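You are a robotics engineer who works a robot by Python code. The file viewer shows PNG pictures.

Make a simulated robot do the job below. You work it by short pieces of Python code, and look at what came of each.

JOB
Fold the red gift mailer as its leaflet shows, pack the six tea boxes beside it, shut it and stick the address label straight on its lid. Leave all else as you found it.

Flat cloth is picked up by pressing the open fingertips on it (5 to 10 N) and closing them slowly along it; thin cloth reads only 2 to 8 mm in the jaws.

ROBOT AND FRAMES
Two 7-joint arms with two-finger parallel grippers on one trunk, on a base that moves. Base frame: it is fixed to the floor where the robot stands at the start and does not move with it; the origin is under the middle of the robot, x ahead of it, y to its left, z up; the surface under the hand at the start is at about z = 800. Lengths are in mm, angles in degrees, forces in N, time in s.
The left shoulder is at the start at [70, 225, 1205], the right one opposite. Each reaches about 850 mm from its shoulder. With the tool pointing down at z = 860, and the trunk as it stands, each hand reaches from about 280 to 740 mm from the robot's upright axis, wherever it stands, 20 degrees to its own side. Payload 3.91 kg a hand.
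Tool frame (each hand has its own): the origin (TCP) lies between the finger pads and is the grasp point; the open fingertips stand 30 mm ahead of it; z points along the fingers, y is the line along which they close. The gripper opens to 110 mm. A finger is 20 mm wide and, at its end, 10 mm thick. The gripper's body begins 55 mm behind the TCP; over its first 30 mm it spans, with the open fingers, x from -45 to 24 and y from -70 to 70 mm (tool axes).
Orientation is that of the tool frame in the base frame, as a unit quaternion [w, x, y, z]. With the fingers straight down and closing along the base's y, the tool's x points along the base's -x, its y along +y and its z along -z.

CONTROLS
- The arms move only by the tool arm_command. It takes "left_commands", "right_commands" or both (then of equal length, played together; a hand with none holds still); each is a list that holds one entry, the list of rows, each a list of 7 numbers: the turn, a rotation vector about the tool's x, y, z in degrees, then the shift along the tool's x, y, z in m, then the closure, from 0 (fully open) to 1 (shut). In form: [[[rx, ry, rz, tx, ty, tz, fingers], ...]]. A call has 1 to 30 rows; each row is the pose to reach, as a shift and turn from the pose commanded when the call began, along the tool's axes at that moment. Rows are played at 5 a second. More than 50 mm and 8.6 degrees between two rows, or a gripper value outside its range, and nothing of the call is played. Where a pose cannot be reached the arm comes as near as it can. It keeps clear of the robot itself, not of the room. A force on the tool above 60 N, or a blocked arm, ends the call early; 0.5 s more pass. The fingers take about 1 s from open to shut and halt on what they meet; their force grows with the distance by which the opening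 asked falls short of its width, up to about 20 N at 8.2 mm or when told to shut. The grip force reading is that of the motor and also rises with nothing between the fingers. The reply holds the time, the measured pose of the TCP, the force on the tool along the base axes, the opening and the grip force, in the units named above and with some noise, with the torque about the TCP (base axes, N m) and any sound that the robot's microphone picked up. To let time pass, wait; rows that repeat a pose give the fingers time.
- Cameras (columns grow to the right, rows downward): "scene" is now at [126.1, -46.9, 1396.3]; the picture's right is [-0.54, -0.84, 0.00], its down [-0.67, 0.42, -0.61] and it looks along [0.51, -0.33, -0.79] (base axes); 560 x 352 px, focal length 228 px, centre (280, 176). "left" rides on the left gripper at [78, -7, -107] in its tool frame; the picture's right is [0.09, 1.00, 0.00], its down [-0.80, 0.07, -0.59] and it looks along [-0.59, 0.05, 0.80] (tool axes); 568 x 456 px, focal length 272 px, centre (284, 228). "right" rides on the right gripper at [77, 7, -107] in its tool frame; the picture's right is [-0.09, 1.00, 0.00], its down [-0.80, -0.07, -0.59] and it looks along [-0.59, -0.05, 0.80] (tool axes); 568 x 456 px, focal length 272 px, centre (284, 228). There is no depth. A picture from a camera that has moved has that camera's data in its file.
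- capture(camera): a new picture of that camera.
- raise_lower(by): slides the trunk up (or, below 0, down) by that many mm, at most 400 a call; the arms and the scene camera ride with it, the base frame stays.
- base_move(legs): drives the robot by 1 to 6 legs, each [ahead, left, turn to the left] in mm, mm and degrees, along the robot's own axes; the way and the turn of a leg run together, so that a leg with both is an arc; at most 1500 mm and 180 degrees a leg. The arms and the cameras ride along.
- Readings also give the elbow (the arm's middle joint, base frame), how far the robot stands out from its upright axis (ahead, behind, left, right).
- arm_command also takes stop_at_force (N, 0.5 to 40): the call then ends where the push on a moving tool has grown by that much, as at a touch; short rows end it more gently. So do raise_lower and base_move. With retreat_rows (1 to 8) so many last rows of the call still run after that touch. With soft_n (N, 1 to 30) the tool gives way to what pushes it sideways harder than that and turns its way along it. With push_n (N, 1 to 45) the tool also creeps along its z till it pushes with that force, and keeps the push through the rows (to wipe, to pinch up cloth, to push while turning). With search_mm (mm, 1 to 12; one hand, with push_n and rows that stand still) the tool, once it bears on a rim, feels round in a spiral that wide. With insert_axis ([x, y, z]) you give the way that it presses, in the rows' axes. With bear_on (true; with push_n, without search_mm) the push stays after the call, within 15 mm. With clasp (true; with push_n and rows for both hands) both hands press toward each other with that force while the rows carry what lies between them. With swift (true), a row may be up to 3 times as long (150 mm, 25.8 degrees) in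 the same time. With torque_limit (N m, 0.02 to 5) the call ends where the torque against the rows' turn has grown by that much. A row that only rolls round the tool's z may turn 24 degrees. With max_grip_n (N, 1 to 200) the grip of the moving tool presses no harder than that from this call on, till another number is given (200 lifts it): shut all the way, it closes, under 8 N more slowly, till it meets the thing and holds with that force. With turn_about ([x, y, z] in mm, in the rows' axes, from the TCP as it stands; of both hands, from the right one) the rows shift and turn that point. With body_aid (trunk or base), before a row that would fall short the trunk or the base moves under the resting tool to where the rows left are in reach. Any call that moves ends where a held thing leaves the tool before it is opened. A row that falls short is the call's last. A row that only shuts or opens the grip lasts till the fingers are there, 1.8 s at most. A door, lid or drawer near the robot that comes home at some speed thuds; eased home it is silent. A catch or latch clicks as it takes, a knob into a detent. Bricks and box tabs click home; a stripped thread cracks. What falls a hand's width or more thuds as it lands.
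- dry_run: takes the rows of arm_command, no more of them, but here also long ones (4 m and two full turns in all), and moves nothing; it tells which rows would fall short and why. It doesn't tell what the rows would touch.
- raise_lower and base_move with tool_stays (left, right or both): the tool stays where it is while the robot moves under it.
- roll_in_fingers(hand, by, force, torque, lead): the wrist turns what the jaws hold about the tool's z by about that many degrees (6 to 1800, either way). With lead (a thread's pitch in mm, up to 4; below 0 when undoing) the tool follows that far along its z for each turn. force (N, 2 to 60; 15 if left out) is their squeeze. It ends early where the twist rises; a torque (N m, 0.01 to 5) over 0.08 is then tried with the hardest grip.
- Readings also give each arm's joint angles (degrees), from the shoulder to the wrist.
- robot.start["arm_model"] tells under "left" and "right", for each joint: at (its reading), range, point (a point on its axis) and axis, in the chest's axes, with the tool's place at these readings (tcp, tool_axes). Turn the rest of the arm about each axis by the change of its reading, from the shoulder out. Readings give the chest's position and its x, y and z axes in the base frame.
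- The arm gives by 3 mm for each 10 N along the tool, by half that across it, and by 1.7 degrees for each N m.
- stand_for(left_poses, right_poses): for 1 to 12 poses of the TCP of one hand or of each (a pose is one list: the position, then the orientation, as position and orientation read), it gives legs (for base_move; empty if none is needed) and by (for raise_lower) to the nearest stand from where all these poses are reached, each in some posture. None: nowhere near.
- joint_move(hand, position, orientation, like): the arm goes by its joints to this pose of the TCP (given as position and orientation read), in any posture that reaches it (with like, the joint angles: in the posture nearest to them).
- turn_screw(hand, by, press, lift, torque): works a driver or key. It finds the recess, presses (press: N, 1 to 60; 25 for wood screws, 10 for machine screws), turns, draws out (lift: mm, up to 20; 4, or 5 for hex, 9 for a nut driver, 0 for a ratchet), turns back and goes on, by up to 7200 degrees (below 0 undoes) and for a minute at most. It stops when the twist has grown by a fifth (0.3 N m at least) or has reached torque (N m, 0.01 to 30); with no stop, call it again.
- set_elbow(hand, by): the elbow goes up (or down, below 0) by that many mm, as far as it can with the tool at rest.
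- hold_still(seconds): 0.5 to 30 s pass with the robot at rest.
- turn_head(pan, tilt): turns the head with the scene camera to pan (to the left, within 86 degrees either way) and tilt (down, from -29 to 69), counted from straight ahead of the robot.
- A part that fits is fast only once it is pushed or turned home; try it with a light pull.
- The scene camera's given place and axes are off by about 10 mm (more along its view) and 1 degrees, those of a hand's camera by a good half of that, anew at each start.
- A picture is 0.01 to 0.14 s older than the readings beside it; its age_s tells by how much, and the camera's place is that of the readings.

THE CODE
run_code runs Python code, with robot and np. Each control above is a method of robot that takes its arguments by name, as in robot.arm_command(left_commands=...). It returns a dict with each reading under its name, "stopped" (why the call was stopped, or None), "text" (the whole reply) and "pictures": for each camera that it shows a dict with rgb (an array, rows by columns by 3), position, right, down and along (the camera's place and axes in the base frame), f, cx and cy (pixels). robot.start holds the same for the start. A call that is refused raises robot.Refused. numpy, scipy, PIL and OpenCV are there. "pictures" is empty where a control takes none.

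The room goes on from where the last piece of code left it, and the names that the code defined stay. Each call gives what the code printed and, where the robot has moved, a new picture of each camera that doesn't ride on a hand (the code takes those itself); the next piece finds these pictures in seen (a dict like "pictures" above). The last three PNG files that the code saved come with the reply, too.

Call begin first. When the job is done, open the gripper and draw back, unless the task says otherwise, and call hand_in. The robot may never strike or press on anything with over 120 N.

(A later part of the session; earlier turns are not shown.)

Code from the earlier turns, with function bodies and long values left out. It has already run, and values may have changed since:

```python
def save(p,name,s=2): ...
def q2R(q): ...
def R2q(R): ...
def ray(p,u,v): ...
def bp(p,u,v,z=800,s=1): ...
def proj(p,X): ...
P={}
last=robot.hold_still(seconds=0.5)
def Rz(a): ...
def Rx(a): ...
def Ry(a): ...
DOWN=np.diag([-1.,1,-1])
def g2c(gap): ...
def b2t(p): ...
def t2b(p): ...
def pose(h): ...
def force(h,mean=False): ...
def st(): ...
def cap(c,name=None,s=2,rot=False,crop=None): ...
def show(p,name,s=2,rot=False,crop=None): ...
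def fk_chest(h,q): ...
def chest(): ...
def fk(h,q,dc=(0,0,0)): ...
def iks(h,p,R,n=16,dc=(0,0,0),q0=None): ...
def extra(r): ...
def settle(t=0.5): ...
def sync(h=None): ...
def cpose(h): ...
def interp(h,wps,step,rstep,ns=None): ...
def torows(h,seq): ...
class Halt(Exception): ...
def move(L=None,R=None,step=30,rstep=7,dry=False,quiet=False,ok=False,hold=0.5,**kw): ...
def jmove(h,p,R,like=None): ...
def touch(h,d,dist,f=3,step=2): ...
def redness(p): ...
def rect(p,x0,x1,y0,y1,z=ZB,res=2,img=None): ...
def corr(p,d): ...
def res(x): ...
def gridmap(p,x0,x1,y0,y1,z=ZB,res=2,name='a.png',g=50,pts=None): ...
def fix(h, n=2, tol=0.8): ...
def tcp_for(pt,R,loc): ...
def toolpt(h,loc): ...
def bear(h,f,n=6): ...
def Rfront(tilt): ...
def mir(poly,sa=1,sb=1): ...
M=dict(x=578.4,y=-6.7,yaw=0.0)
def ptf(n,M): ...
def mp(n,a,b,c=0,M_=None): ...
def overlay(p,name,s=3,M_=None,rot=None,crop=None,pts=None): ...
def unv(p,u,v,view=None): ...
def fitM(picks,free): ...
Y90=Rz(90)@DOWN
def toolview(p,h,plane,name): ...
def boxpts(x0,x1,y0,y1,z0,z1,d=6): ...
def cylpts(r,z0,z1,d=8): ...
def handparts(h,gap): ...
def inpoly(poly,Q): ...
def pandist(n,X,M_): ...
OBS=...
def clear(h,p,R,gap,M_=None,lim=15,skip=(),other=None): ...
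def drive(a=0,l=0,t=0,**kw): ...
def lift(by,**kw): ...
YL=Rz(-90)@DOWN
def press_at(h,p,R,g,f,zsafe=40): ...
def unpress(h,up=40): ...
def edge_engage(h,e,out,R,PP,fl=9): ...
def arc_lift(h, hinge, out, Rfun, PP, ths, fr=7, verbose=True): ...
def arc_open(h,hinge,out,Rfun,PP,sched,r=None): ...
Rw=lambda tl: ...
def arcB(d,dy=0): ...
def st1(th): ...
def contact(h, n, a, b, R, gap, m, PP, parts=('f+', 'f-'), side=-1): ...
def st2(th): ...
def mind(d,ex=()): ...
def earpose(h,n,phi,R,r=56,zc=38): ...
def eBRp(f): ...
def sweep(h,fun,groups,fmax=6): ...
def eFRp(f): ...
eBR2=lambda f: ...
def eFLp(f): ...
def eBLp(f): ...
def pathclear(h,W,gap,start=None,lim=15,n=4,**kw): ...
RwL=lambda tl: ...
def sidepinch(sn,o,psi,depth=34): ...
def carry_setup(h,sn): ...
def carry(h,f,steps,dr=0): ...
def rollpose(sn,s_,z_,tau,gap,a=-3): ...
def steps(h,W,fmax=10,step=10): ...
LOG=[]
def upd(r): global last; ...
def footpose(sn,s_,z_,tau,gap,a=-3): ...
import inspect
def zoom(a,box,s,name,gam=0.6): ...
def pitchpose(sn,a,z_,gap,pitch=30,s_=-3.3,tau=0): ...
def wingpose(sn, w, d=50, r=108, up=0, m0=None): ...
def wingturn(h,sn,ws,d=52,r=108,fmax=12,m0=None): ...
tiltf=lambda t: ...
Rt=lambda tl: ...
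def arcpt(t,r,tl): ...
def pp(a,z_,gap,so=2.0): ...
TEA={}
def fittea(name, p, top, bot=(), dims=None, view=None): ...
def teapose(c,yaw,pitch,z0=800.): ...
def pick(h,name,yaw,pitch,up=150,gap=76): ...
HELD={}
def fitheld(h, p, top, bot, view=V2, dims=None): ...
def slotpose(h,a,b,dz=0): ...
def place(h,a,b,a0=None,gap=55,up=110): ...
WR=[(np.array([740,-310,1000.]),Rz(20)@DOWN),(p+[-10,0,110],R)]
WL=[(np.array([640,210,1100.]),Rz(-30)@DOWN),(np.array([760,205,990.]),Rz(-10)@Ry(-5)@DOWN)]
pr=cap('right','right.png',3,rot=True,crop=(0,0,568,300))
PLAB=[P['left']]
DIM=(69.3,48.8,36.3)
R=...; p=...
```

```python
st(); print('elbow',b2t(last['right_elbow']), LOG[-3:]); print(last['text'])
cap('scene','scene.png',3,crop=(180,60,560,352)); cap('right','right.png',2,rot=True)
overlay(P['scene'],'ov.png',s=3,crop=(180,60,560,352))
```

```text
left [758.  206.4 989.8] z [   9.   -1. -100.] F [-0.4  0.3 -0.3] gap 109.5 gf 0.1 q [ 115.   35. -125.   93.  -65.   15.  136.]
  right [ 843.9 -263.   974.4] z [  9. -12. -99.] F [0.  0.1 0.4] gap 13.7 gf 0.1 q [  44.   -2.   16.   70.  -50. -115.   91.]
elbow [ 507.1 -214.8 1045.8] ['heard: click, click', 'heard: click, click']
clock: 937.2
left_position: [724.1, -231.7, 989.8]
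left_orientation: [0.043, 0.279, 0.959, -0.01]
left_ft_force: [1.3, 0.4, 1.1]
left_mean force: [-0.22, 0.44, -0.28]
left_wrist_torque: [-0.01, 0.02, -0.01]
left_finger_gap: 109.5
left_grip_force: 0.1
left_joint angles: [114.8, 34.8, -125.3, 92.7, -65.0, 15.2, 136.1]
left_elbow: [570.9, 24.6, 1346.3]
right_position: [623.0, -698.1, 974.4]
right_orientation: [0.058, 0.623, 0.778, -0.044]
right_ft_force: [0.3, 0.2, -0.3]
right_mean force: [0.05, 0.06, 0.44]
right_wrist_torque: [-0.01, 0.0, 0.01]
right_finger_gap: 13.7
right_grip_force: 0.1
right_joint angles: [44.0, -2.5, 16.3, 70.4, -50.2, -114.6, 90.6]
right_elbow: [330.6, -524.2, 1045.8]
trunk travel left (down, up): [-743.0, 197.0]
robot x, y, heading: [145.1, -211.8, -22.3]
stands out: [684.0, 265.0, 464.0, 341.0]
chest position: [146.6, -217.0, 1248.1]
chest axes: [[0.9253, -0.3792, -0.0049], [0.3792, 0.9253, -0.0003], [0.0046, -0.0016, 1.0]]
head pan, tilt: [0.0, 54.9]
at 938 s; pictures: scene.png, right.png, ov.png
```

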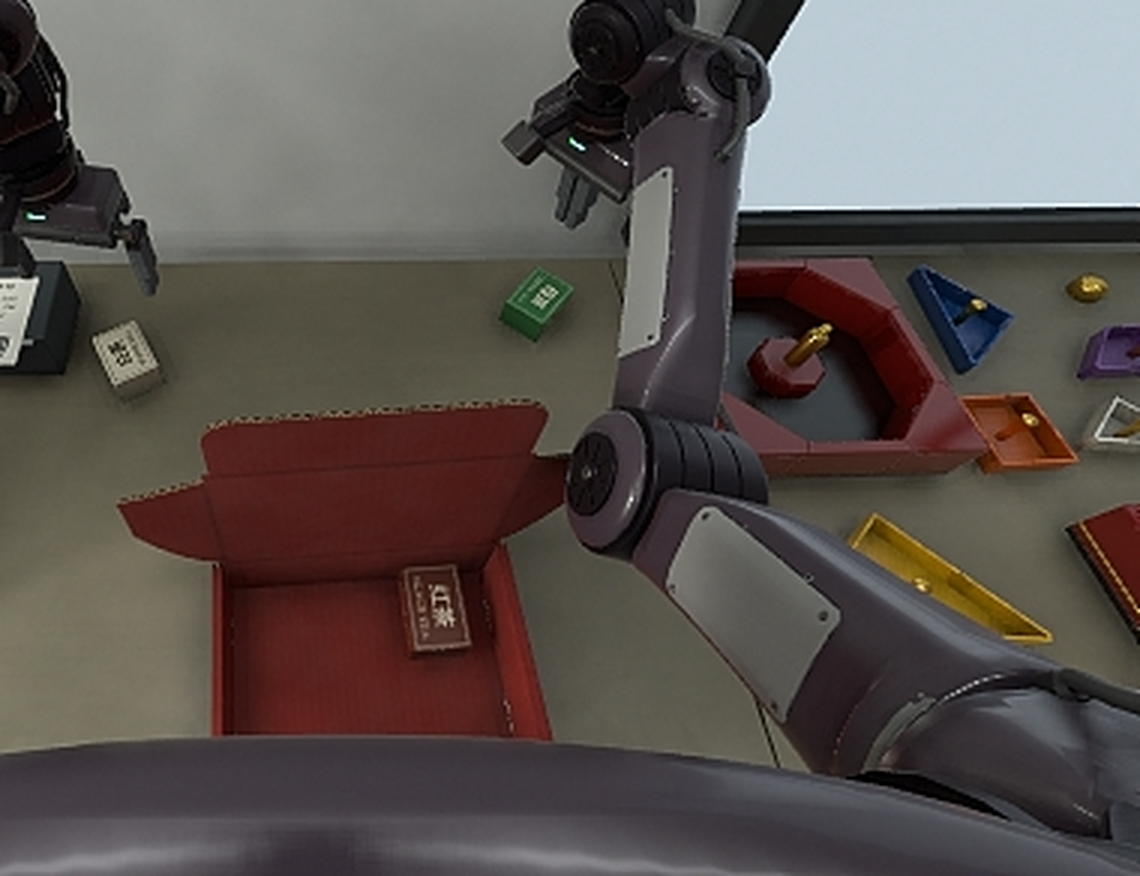

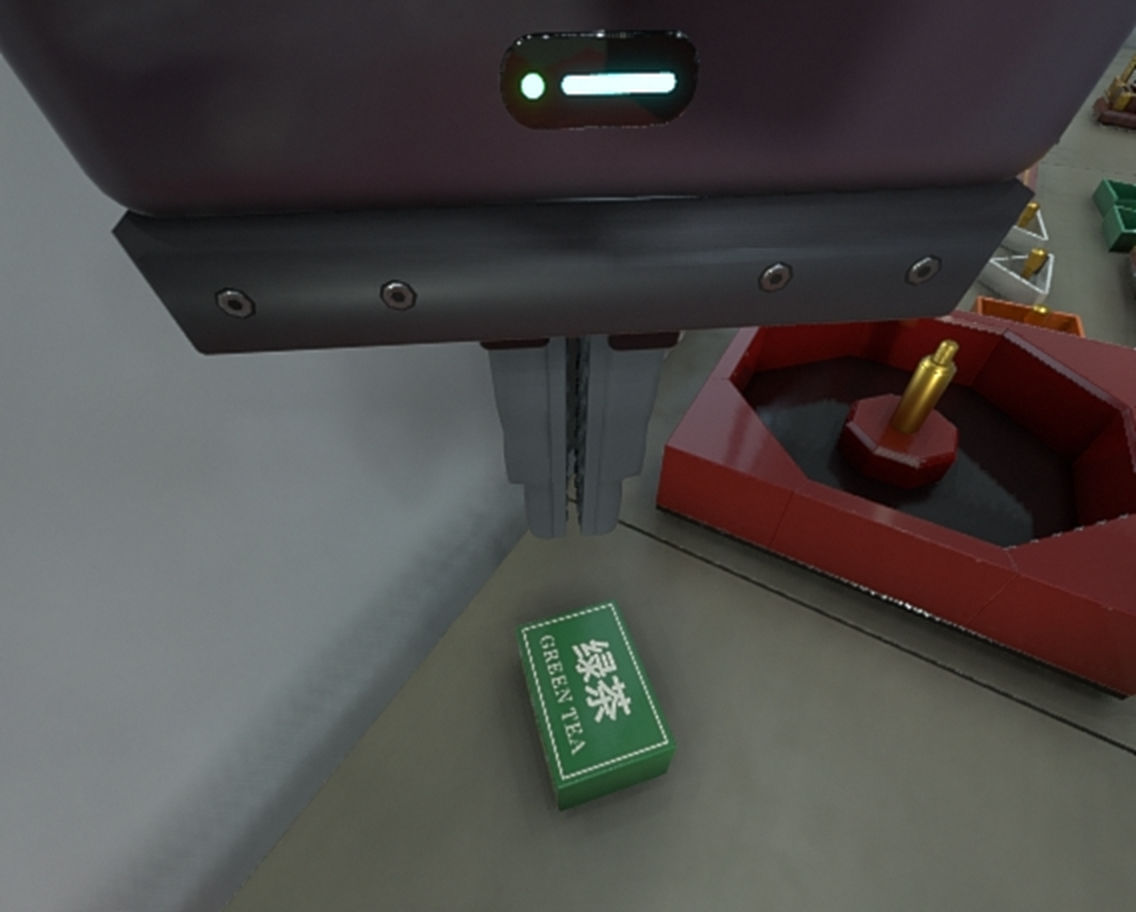

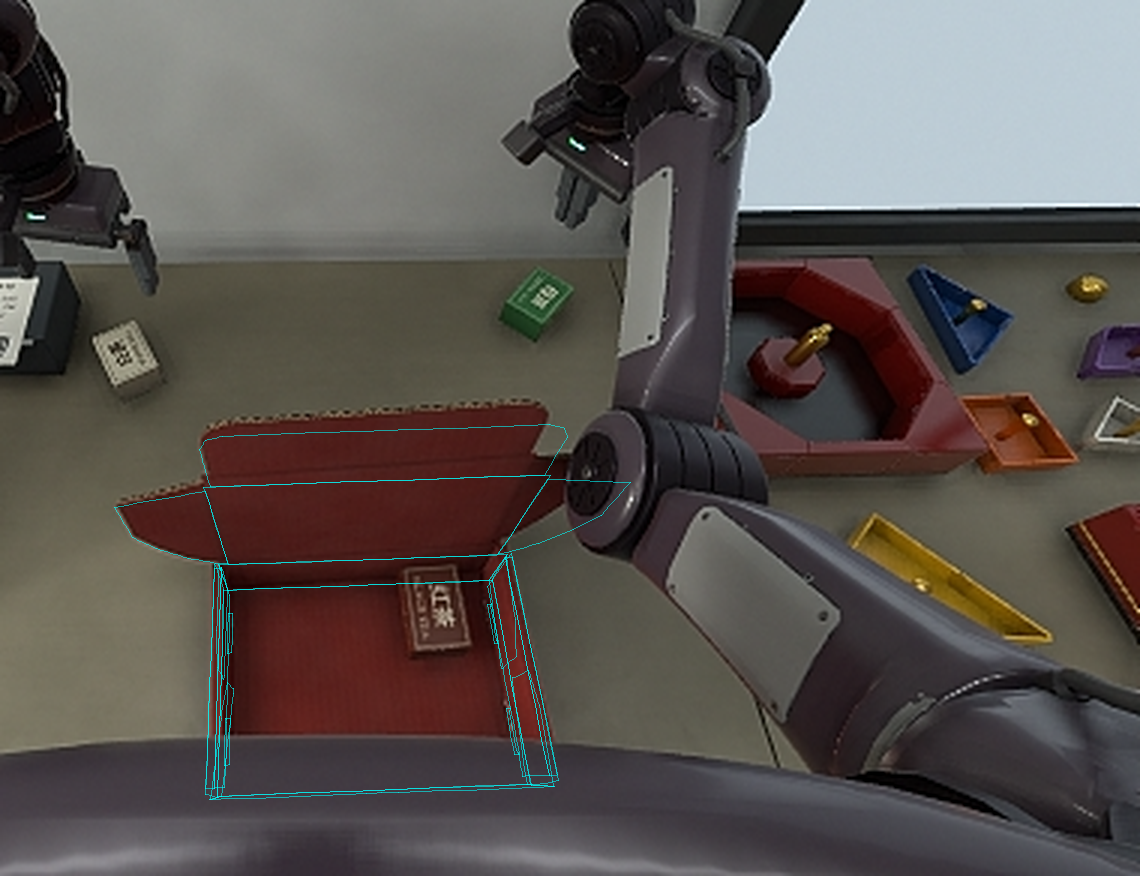

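```python
lift(170); st(); print('elbow',b2t(last['right_elbow']))
p,R=pose('right')
tgt=np.array([800,-300,1170.]); Rg=Rz(30)@DOWN
for q in iks('right',tgt,Rg,n=10,q0=np.array([110,45,-120,80,-68,15,90.])): print(np.round(q))
```

```text
 None
chest [ 221.    -0.9 1418.5]
  left [ 759.1  206.3 1159.7] z [   9.   -1. -100.] F [-0.3 -0.1  0.1] gap 109.5 gf 0.1 q [ 115.   35. -125.   93.  -65.   15.  136.]
  right [ 845.5 -261.9 1145. ] z [  8. -12. -99.] F [ 0.2 -0.   0.2] gap 0.0 gf 15.6 q [  44.   -3.   16.   70.  -50. -115.   91.]
elbow [ 507.7 -216.6 1213.5]
[ 112.   35. -128.   72.  -72.   25.   95.]
[-64. 147.  43.  74. -65.  29.  99.]
[122. -10. 147.  79.  44.  40. 171.]
at 941 s; pictures: scene
```

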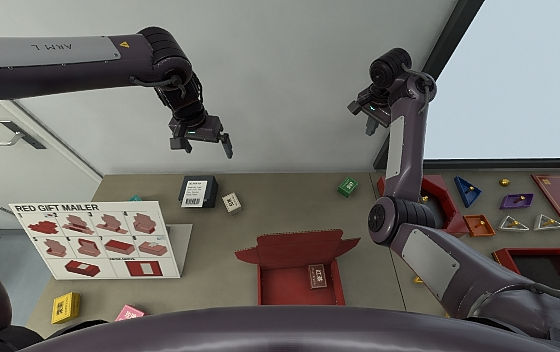

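```python
drive(-220)
p,R=cpose('right'); move(R=[(p,R,g2c(76))]*2,quiet=True)
jmove('right',np.array([560,-310,1180.]),Rz(30)@DOWN,like=[112,35,-128,75,-70,25,95]); st(); print('elbow',b2t(last['right_elbow']))
```

```text
None
robot [-3.6 -6.5  0. ] 0.3000000000000007
 None
  left [ 540.3  201.7 1159.7] z [   9.   -1. -100.] F [-0.1  0.3  0.6] gap 109.5 gf 0.0 q [ 115.   35. -125.   93.  -65.   15.  136.]
  right [ 561.9 -311.1 1179.9] z [  -0.   -0. -100.] F [ 0.1 -0.1 -0. ] gap 76.2 gf 0.0 q [ 117.   40. -130.   80.  -72.   24.   97.]
elbow [ 284.  -405.4 1512.7]
at 953 s; pictures: scene
```

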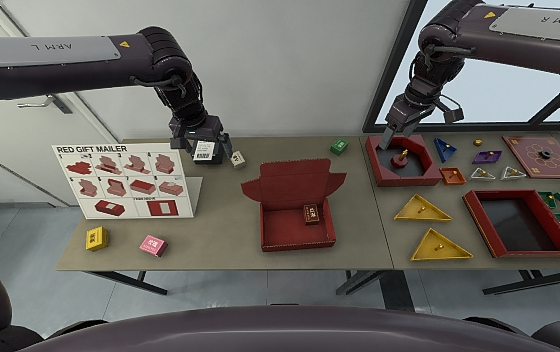

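```python
drive(215); lift(-170)
move(R=[(np.array([820,-275,985.]),Rz(85)@DOWN),(np.array([835,-260,960.]),Rz(135)@DOWN)],quiet=True); st()
pr=cap('right','right.png',3,rot=True,crop=(0,0,568,300)); cap('left','left.png',3,rot=True,crop=(0,0,568,300))
```

```text
None
robot [209.3   0.8   0. ] 0.20000000000000284
 None
chest [ 214.3   -1.9 1248. ]
  left [753.1 204.7 990.3] z [   9.   -1. -100.] F [-0.  -0.3 -0. ] gap 109.5 gf 0.1 q [ 115.   35. -125.   93.  -65.   15.  136.]
  right [ 836.  -260.4  960.1] z [   0.    0. -100.] F [ 0.2 -0.1 -0. ] gap 76.2 gf 0.1 q [ 106.   23. -131.   59.  -66.   29.   -8.]
at 963 s; pictures: scene, right.png, left.png
```

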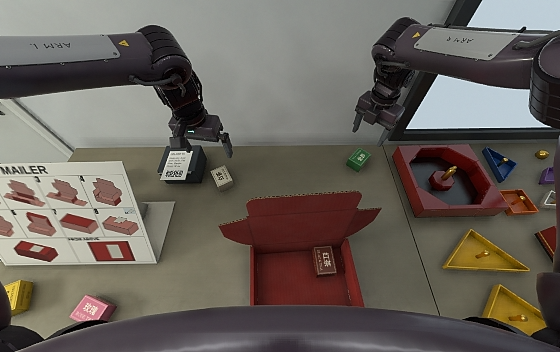

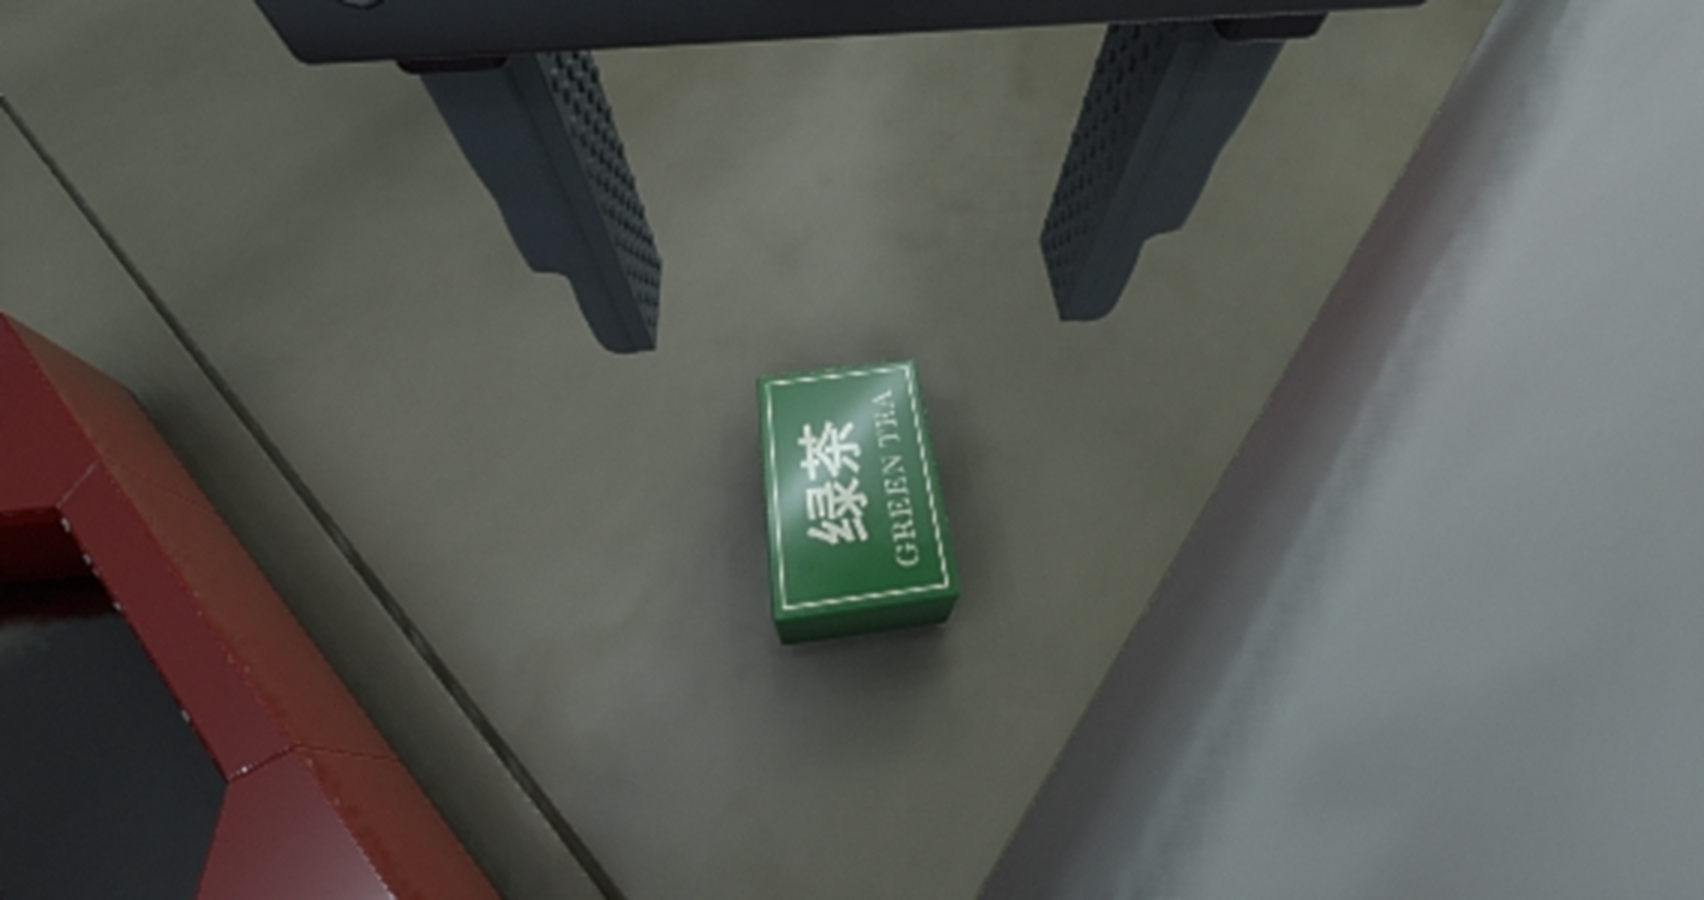

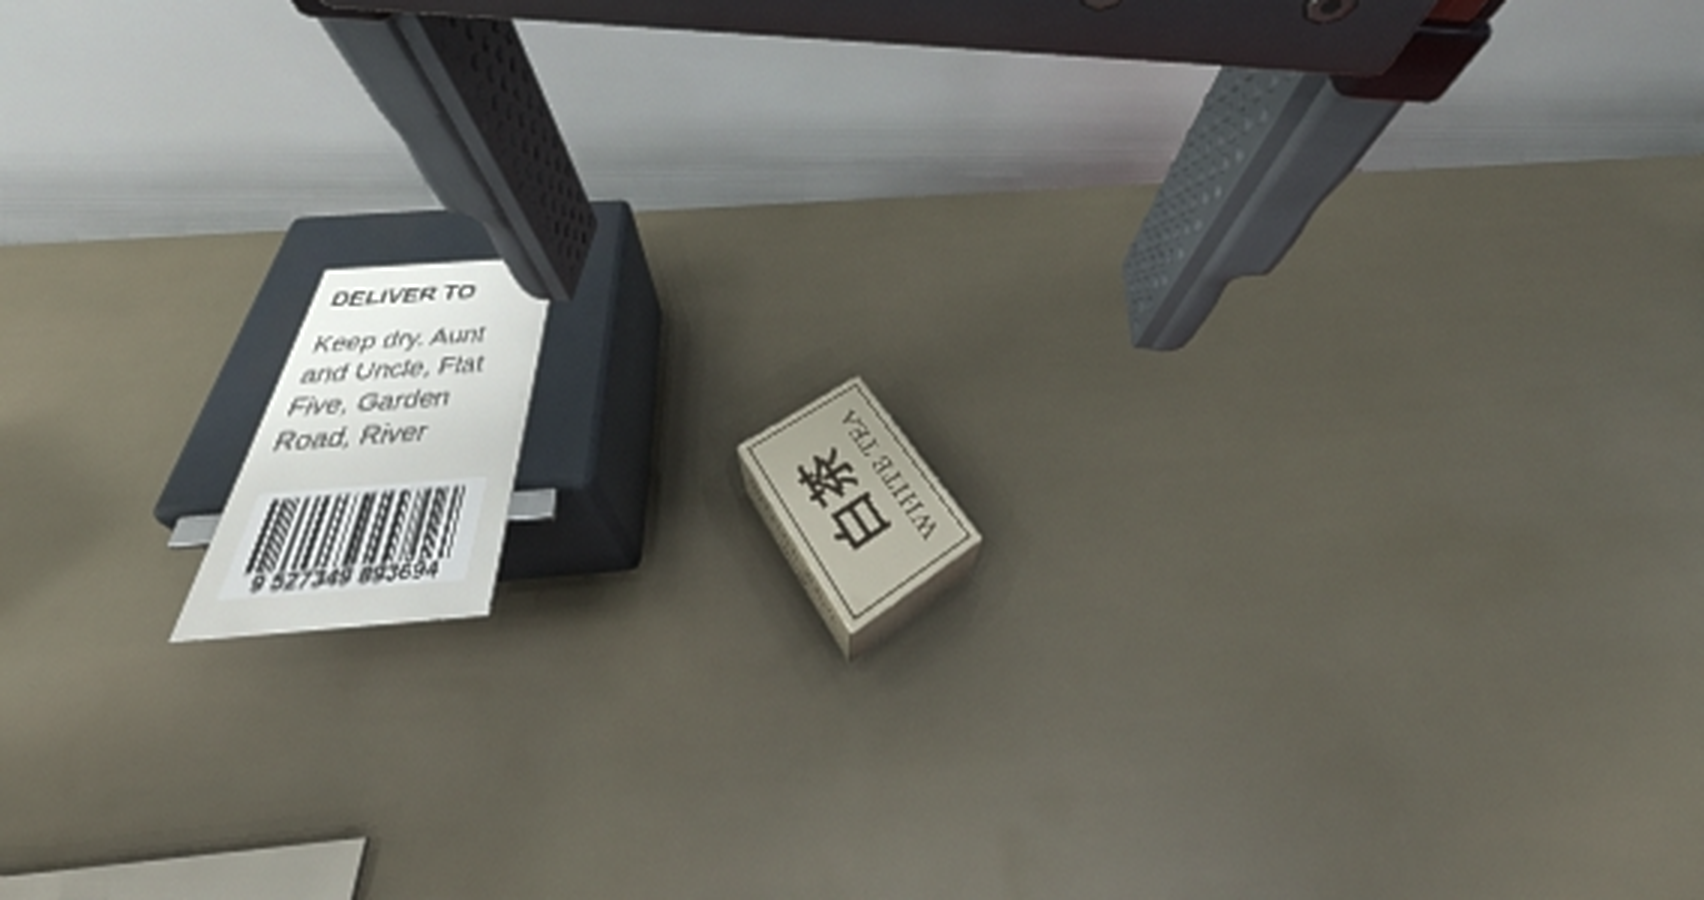

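```python
PLAB.append(P['left'])
fittea('green',pr,[(912,359),(959,592),(773,620),(756,378)],[(1,947,621),(2,783,644)],dims=DIM)
fittea('white',P['left'],[(860,375),(983,538),(851,631),(737,447)],[(2,849,660)],dims=DIM)
src=inspect.getsource(pick).replace('max_grip_n=8','max_grip_n=10'); exec(src)
yw=(TEA['green'][2]+180)%360; print(yw, clear('right',*teapose(TEA['green'],yw,0),76,lim=40))
assert 125<yw<150
pick('right','green',yw,0); st()
```

```text
green [ 837.  -263.5  -42.1] res [ 0.1  0.5  0.  -0.4 -0.4 -0.1 -0.1  0.5  0.5  0.1  0.  -0.4]
white [ 763.8  201.6 -151.2] res [ 0.5  0.   0.6 -0.1 -0.1 -0.2 -0.5  0.7 -0.5 -0.5]
137.93793890522232 {'f+:table': 12.0, 'f+:green': 0.0, 'f-:table': 12.0, 'f-:green': 0.0, 'cam:wall': 38.7}
  off target right [ 1.4 -0.  -2.3] 0.3 F [ 0.   0.4 -0.1]
  off target right [-2.   0.5  1.5] 0.2 F [ 0.2  0.1 -0.2]
  off target right [ 0.9 -2.   0. ] 0.4 F [ 0.3  0.4 -0.2]
  off target right [-2.  -0.   0.9] 0.3 F [ 0.1 -0.1 -0.2]
gap 48.9 8.7 [-0.3 -0.2 -0.1] err [-0.7 -1.  -0.1]
lifted 48.9 [ 0.2  0.3 -0.7]
  left [753.3 205.1 989.7] z [   9.   -1. -100.] F [0.3 0.2 0. ] gap 109.5 gf 0.0 q [ 115.   35. -125.   93.  -65.   15.  136.]
  right [ 836.4 -263.4  993.3] z [  -0.    0. -100.] F [ 0.2  0.3 -0.7] gap 48.9 gf 8.3 q [ 104.   25. -121.   56.  -76.   24.  -18.]
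at 977 s; pictures: scene
```

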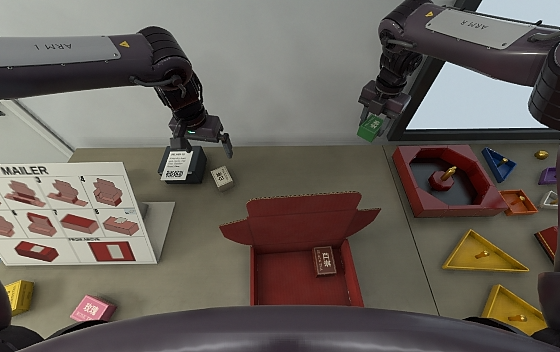

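```python
assert 42<last['right_finger_gap']<51
yw=TEA['white'][2]; assert -160<yw<-140
p,R=teapose(TEA['white'],yw,12)
move(L=[(np.array([760,200,1000.]),YL,g2c(76)),(p+[0,0,120],R)],quiet=True); st()
pick('left','white',yw,12); st()
cap('left','left.png',2,rot=True,crop=(0,0,568,300)); cap('right','right.png',2,rot=True,crop=(0,0,568,300))
```

```text
off target left [-1.3  1.8 -0.7] 0.3 F [-0.1  0.2  0.1]
  left [765.8 205.1 960.9] z [-18. -11. -98.] F [-0.1  0.2  0.1] gap 75.8 gf 0.0 q [ 109.   24. -131.   71.  -66.   38.  -16.]
  right [ 836.6 -263.5  993.1] z [  -0.    0. -100.] F [ 0.   0.2 -0.5] gap 48.9 gf 8.8 q [ 105.   25. -121.   56.  -76.   24.  -18.]
  off target left [-1.   2.3 -0.4] 0.3 F [-0.2  0.3 -0.1]
gap 49.5 9.8 [ 0.3 -0.2  0.1] err [-1.3  2.5 -0.4]
  off target left [-1.8 -0.9 -0.1] 0.3 F [ 0.1  0.1 -0.1]
lifted 49.5 [ 0.1  0.1 -0.1]
  left [765.3 202.4 991.5] z [-18. -10. -98.] F [ 0.1  0.1 -0.1] gap 49.5 gf 9.9 q [ 109.   25. -125.   70.  -74.   36.  -20.]
  right [ 835.9 -262.3  993.6] z [  -0.    0. -100.] F [-0.1 -0.  -0.4] gap 48.9 gf 9.1 q [ 105.   25. -123.   57.  -75.   26.  -17.]
at 993 s; pictures: scene, left.png, right.png
```

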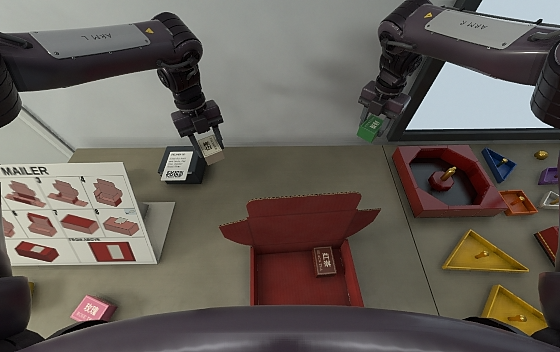

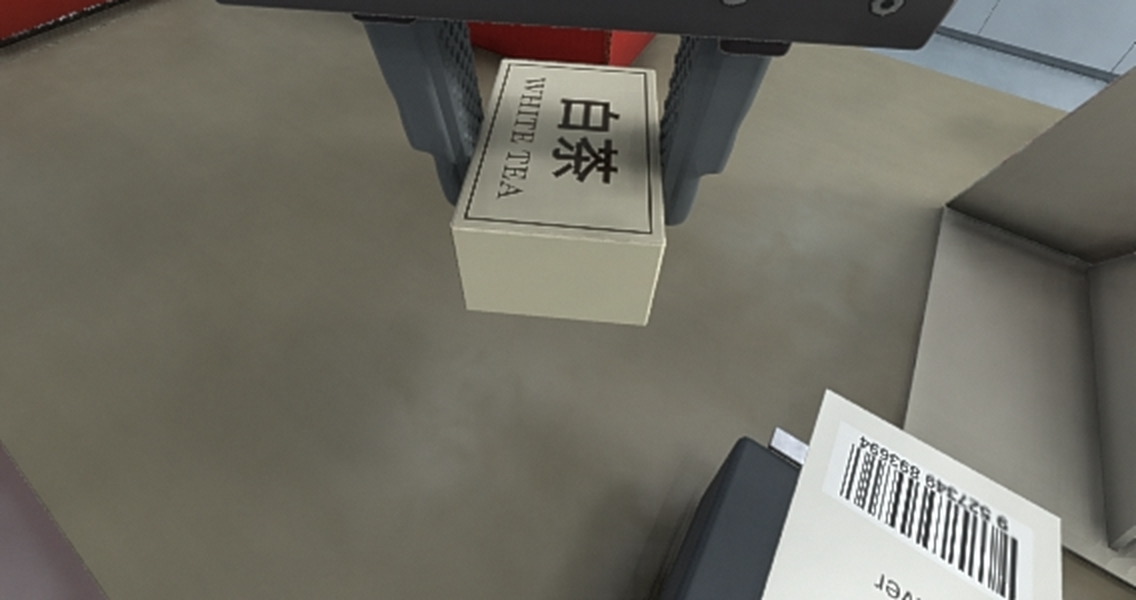

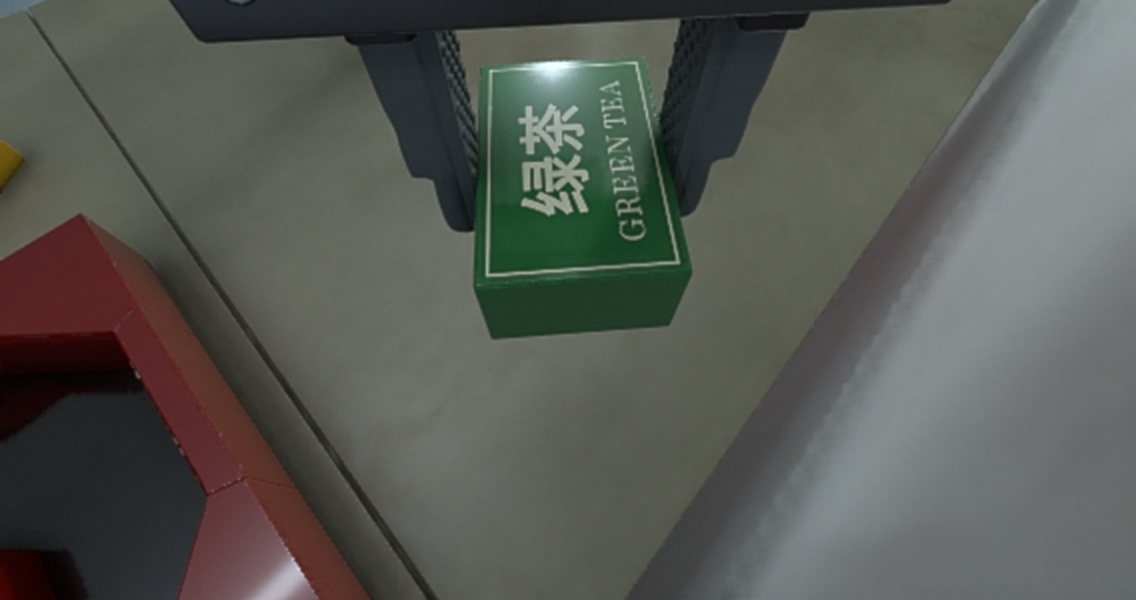

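```python
xl=fitheld('left',P['left'],[(502,59),(657,69),(666,239),(451,226)],[(647,325),(466,308)])
xr=fitheld('right',P['right'],[(480,68),(645,56),(692,269),(474,286)],[(668,325),(492,338)])
WL=[(np.array([720,210,1060.]),YL),(np.array([640,215,1120.]),Rz(-45)@Ry(-12)@DOWN)]
WR=[(np.array([780,-310,1020.]),Y90),(np.array([660,-330,1020.]),Rz(60)@DOWN)]
print(pathclear('left',WL,50,lim=40),pathclear('right',WR,50,lim=40))
move(L=WL,R=WR,quiet=True); drive(-260); st()
move(R=[(np.array([410,-150,980.]),Rz(12)@DOWN)],L=[(np.array([400,130,1000.]),Rz(-25)@Ry(-12)@DOWN)],quiet=True); st()
overlay(cap('right',False),'right.png'); overlay(cap('left',False),'left.png')
```

```text
held [ 5.4  1.  40.4 -0.2 68.4 36.5] was [ 4.7  3.  41.1] res [ 0.   0.   0.5 -0.  -0.2 -1.2  0.3  1.1 -0.1  0.3 -0.4 -0.2]
held [ 0.8  0.4 45.8 -0.1 68.2 38.1] was [ 0.  -1.2 41.9] res [ 0.5  0.7  0.5 -0.9 -0.6 -0.2 -0.2  0.2  0.2  0.3 -0.1 -0.2]
{} {}
  off target right [-2.   1.7  1.5] 0.4 F [ 0.   0.2 -0.2]
 None
robot [-52.7  -7.5   0. ] 0.8000000000000007
  left [ 380.9  214.9 1118.3] z [ 15. -14. -98.] F [-0.2 -0.1 -0.4] gap 49.5 gf 10.0 q [ 137.   58. -118.  122.  -76.   23.  108.]
  right [ 404.2 -328.3 1021.6] z [  -0.    0. -100.] F [-0.  -0.2 -0.7] gap 48.9 gf 8.6 q [ 123.   63. -124.  108.  -82.   13.   72.]
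  off target left [-0.1  3.7  1.4] 0.2 F [-0.2 -0.5 -0.4]
  off target right [1.1 3.7 1.2] 0.2 F [-0.3 -0.3 -0.5]
  left [ 399.9  133.7 1001.4] z [ 19.  -9. -98.] F [-0.2 -0.5 -0.4] gap 49.5 gf 9.4 q [ 117.   40. -119.  119.  -63.    3.  141.]
  right [ 411.1 -146.3  981.2] z [  -0.    0. -100.] F [-0.3 -0.3 -0.5] gap 48.9 gf 8.7 q [ 110.   36. -116.  108.  -72.   12.  148.]
at 1004 s; pictures: scene, right.png, left.png
```

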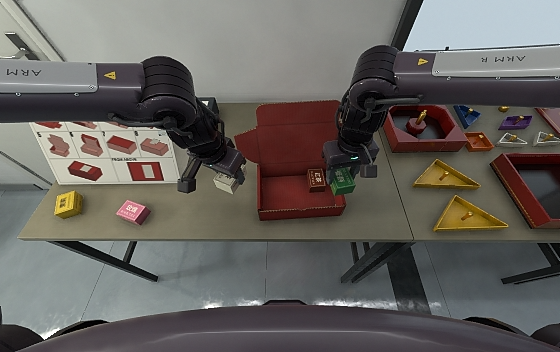

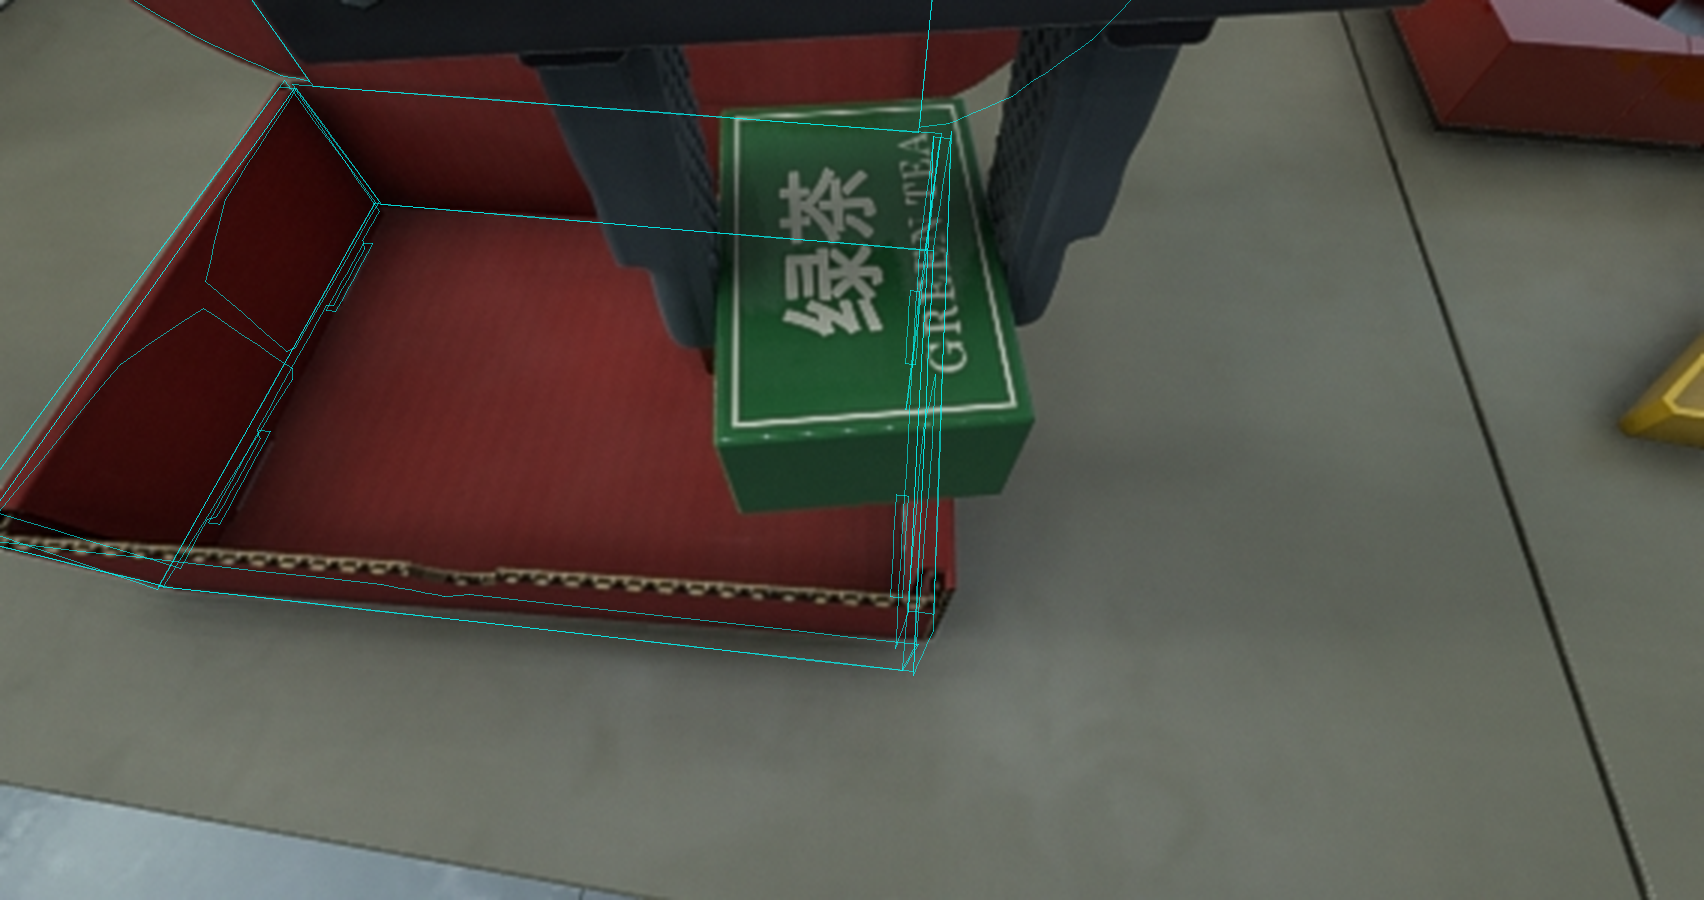

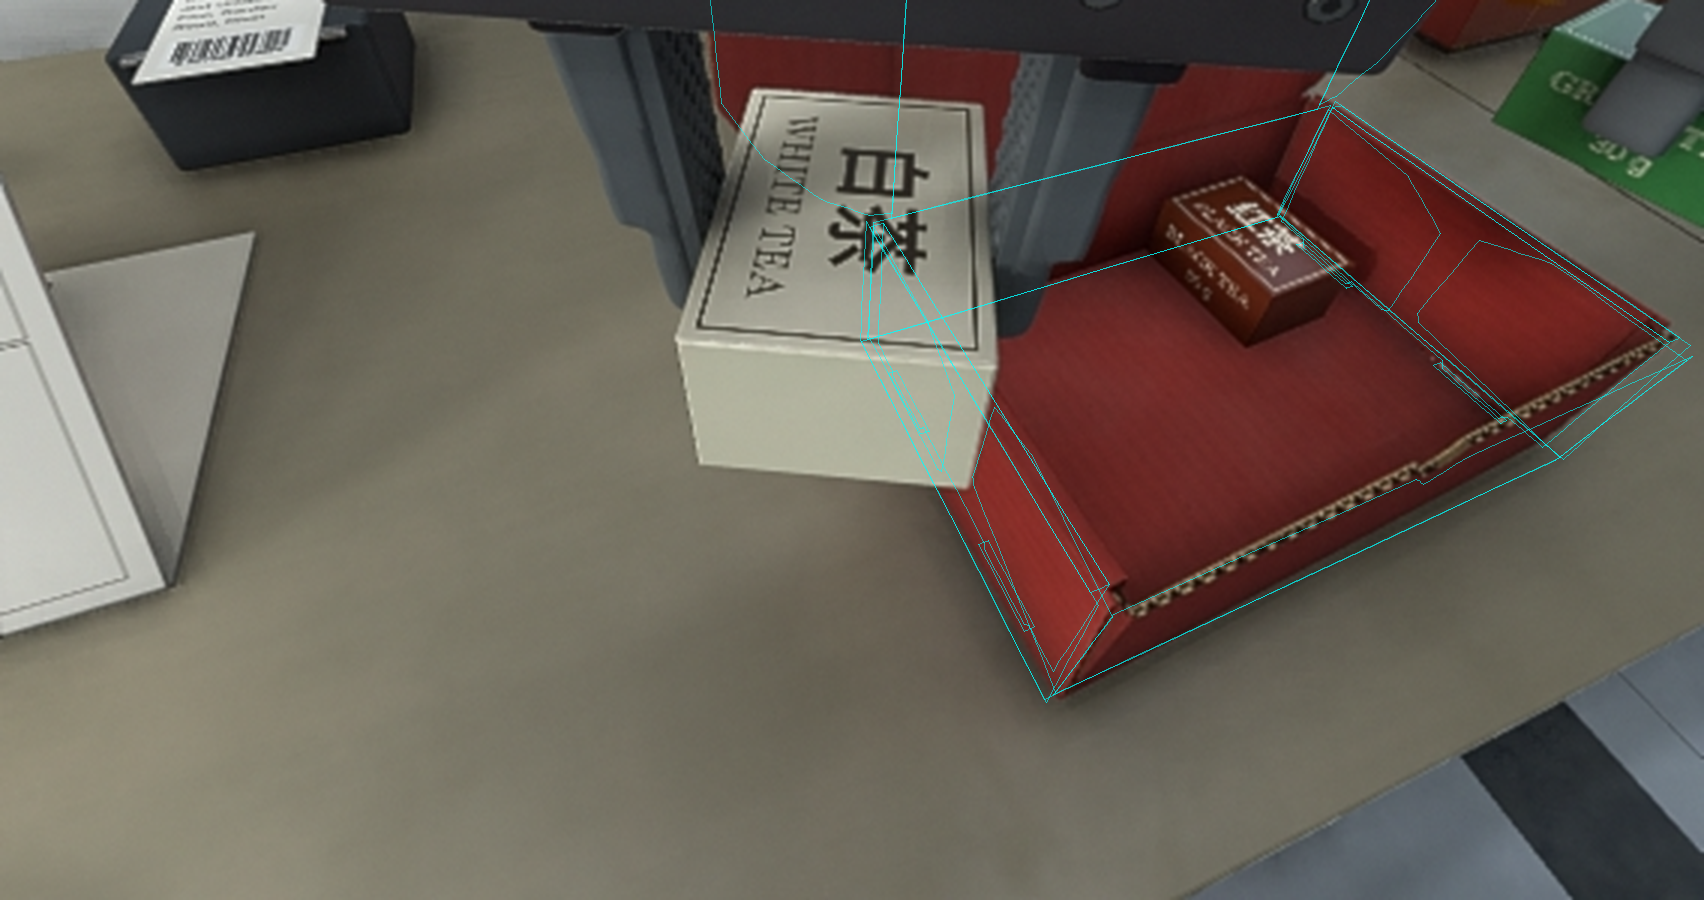

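```python
pr,pl=P['right'],P['left']
fitM([(pr,'F',-152,-120,934,603),(pr,'oR',-80,-197,951,587),(pr,'base',-79,-123.3,932,638),(pr,'oL',80,197,287,83),
      (pl,'F',-152,120,1132,610),(pl,'F',-152,-120,1672,338),(pl,'base',-79,123.3,1060,697),(pl,'oR',80,-197,1318,92)],['x','y','yaw','F'])
def inbox(p,uvs,z=802.6+36.3,view=None): return np.array([Rz(-M['yaw'])@(bp(p,*unv(p,u,v,view),z=z)-mp('base',0,0)) for u,v in uvs])[:,:2]
print(inbox(pl,[(1166,203),(1243,176),(1354,268),(1269,303)]))
HELD['left']=(np.array([5.3,0.5,41.]),12); HELD['right']=(np.array([0.5,0.3,42.5]),0)
overlay(pr,'right.png'); overlay(pl,'left.png')
```

```text
{'x': 449.9, 'y': -46.3, 'yaw': 3.9, 'F': 86.3} res [-1.7 -0.8 -0.7 -0.6  1.1 -0.2  2.8  0.8  0.4  0.2 -0.6  1.6  0.9  1.2  0.1  0.2]
[[ 72.5 -36. ]
 [ 73.9 -86.1]
 [  4.7 -84.6]
 [  3.8 -33.4]]
at 1004 s; pictures: right.png, left.png
```

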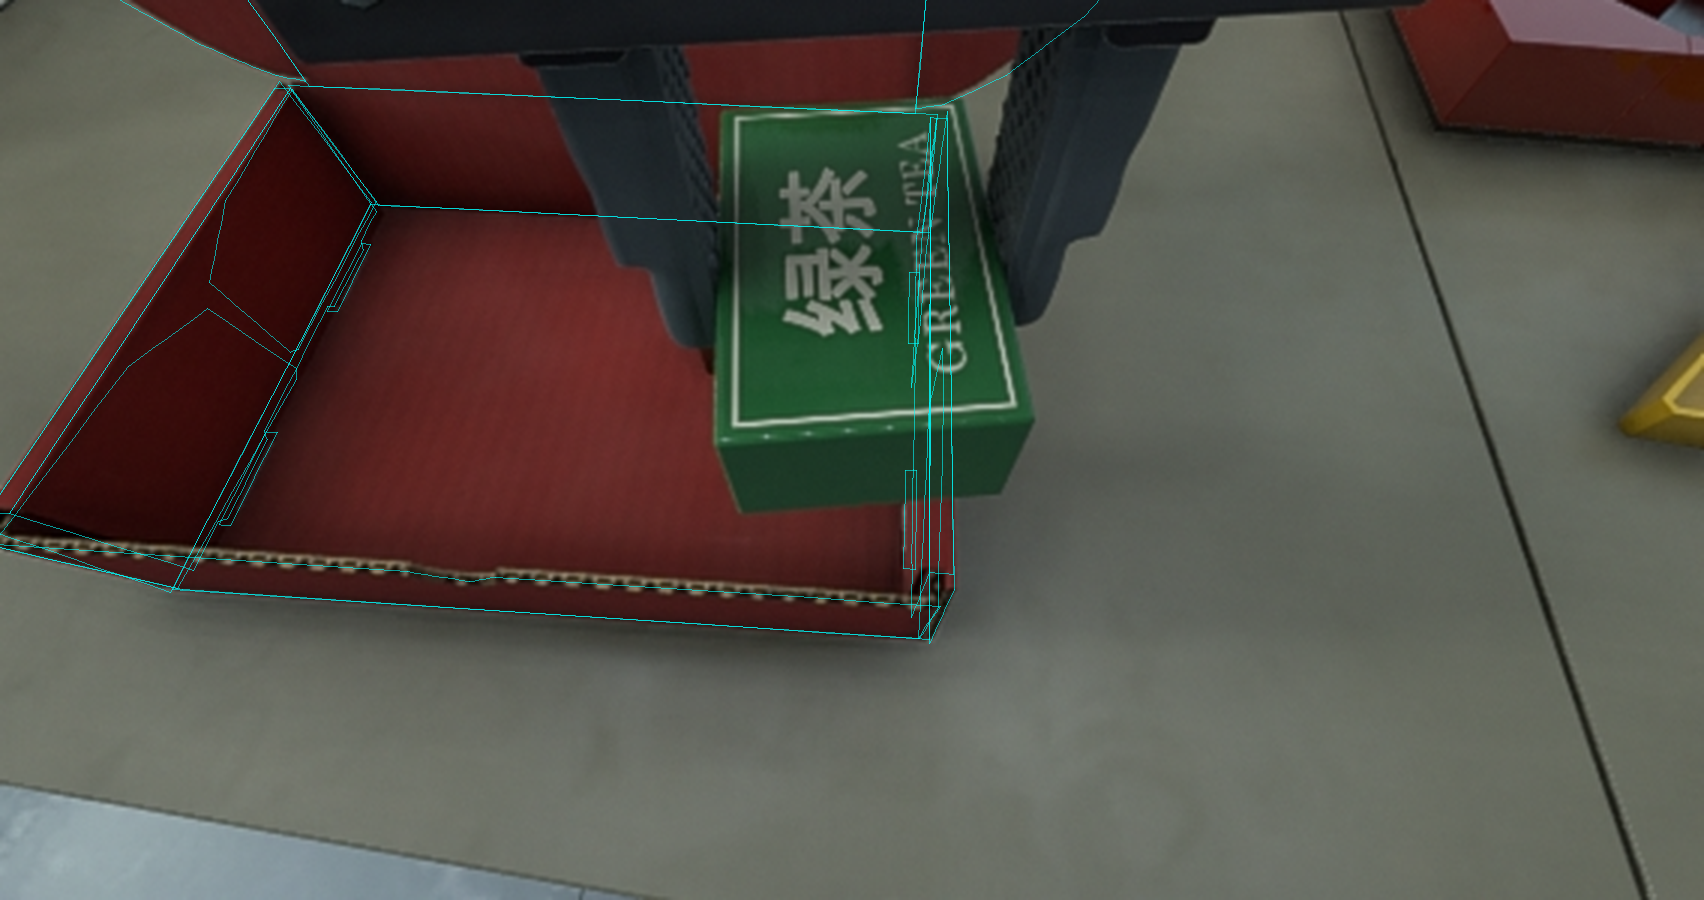

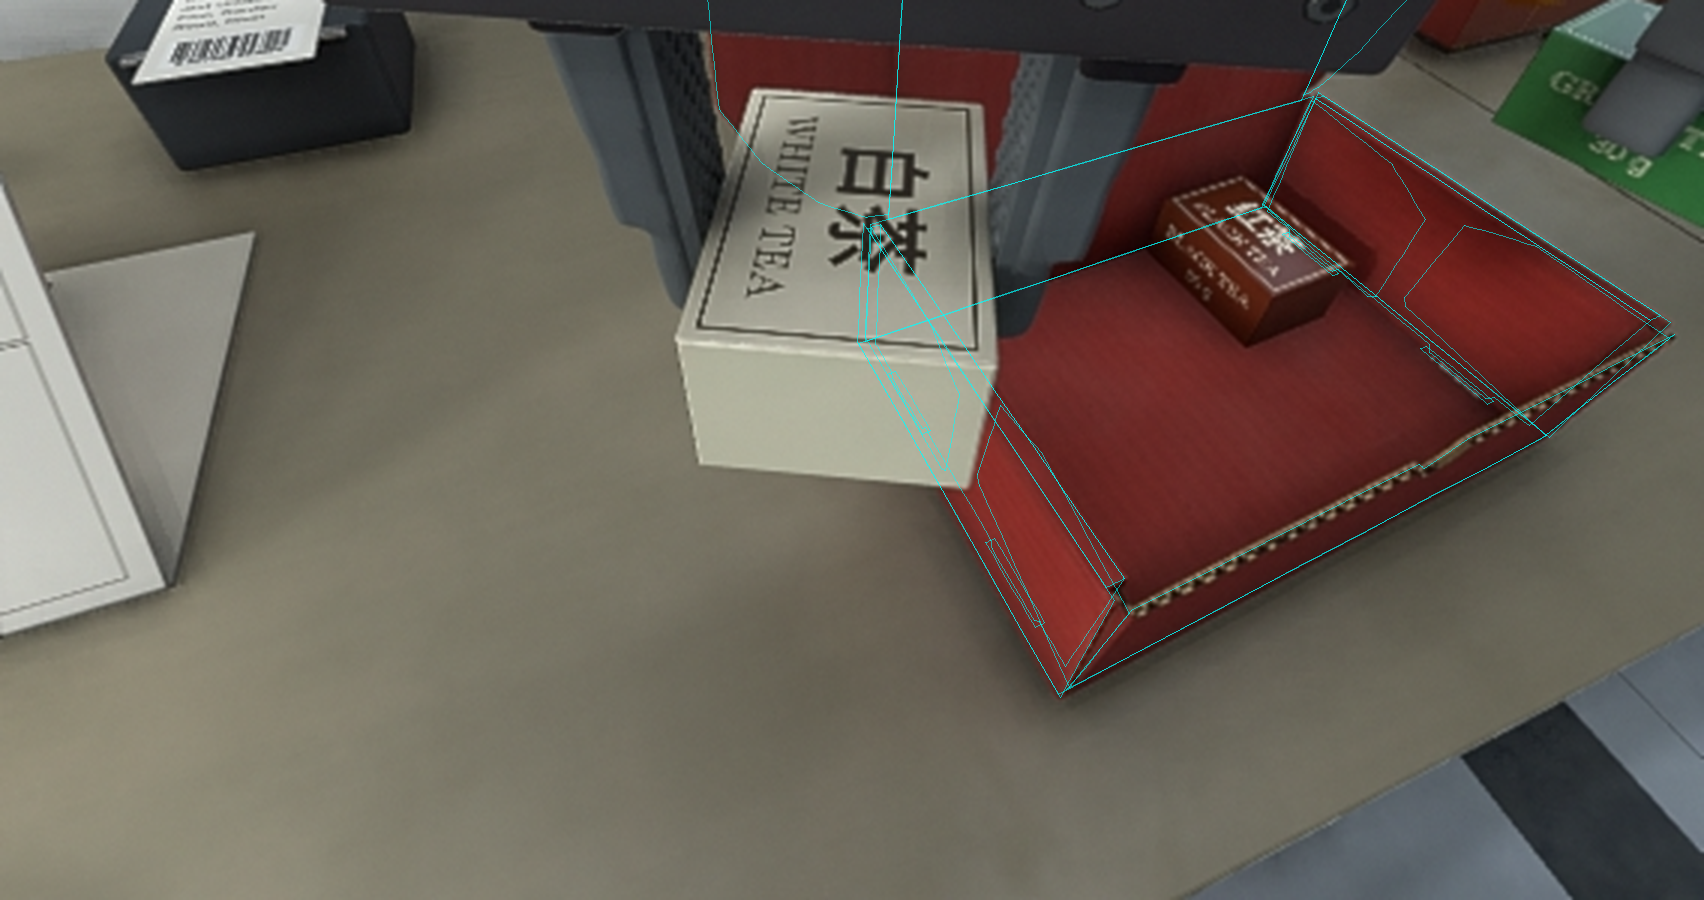

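```python
move(L=[(np.array([370,190,1020.]),Rz(-35)@Ry(-12)@DOWN)],quiet=True)
drive(-15,40)
move(R=[slotpose('right',-35,-60,100)],quiet=True); st()
assert last['right_joint angles'][6]<163
move(R=[slotpose('right',-35,-60,48)],step=12,quiet=True,stop_at_force=3); fix('right'); st()
overlay(cap('right',False),'right.png')
```

```text
None
robot [-67.7  38.5   0. ] 0.40000000000000213
  left [ 354.3  231.5 1020.9] z [ 17. -12. -98.] F [-0.1  0.  -0.4] gap 49.5 gf 9.8 q [ 124.   55. -122.  127.  -66.    6.  124.]
  right [ 420.4 -108.4  943.4] z [   0.   -0. -100.] F [ 0.4 -0.3 -0.4] gap 48.9 gf 8.5 q [ 105.   33. -117.  100.  -69.    9.  152.]
  off target right [0.2 1.8 0.8] 0.5 F [-0.  -0.1 -1. ]
  left [ 354.1  231.5 1021.1] z [ 17. -12. -98.] F [ 0.5 -0.1 -0.5] gap 49.5 gf 10.0 q [ 124.   55. -122.  127.  -66.    6.  124.]
  right [ 419.8 -107.   893.9] z [   0.   -0. -100.] F [-0.  -0.1 -1. ] gap 48.9 gf 9.2 q [  99.   32. -119.   96.  -65.    4.  151.]
at 1014 s; pictures: scene, right.png
```

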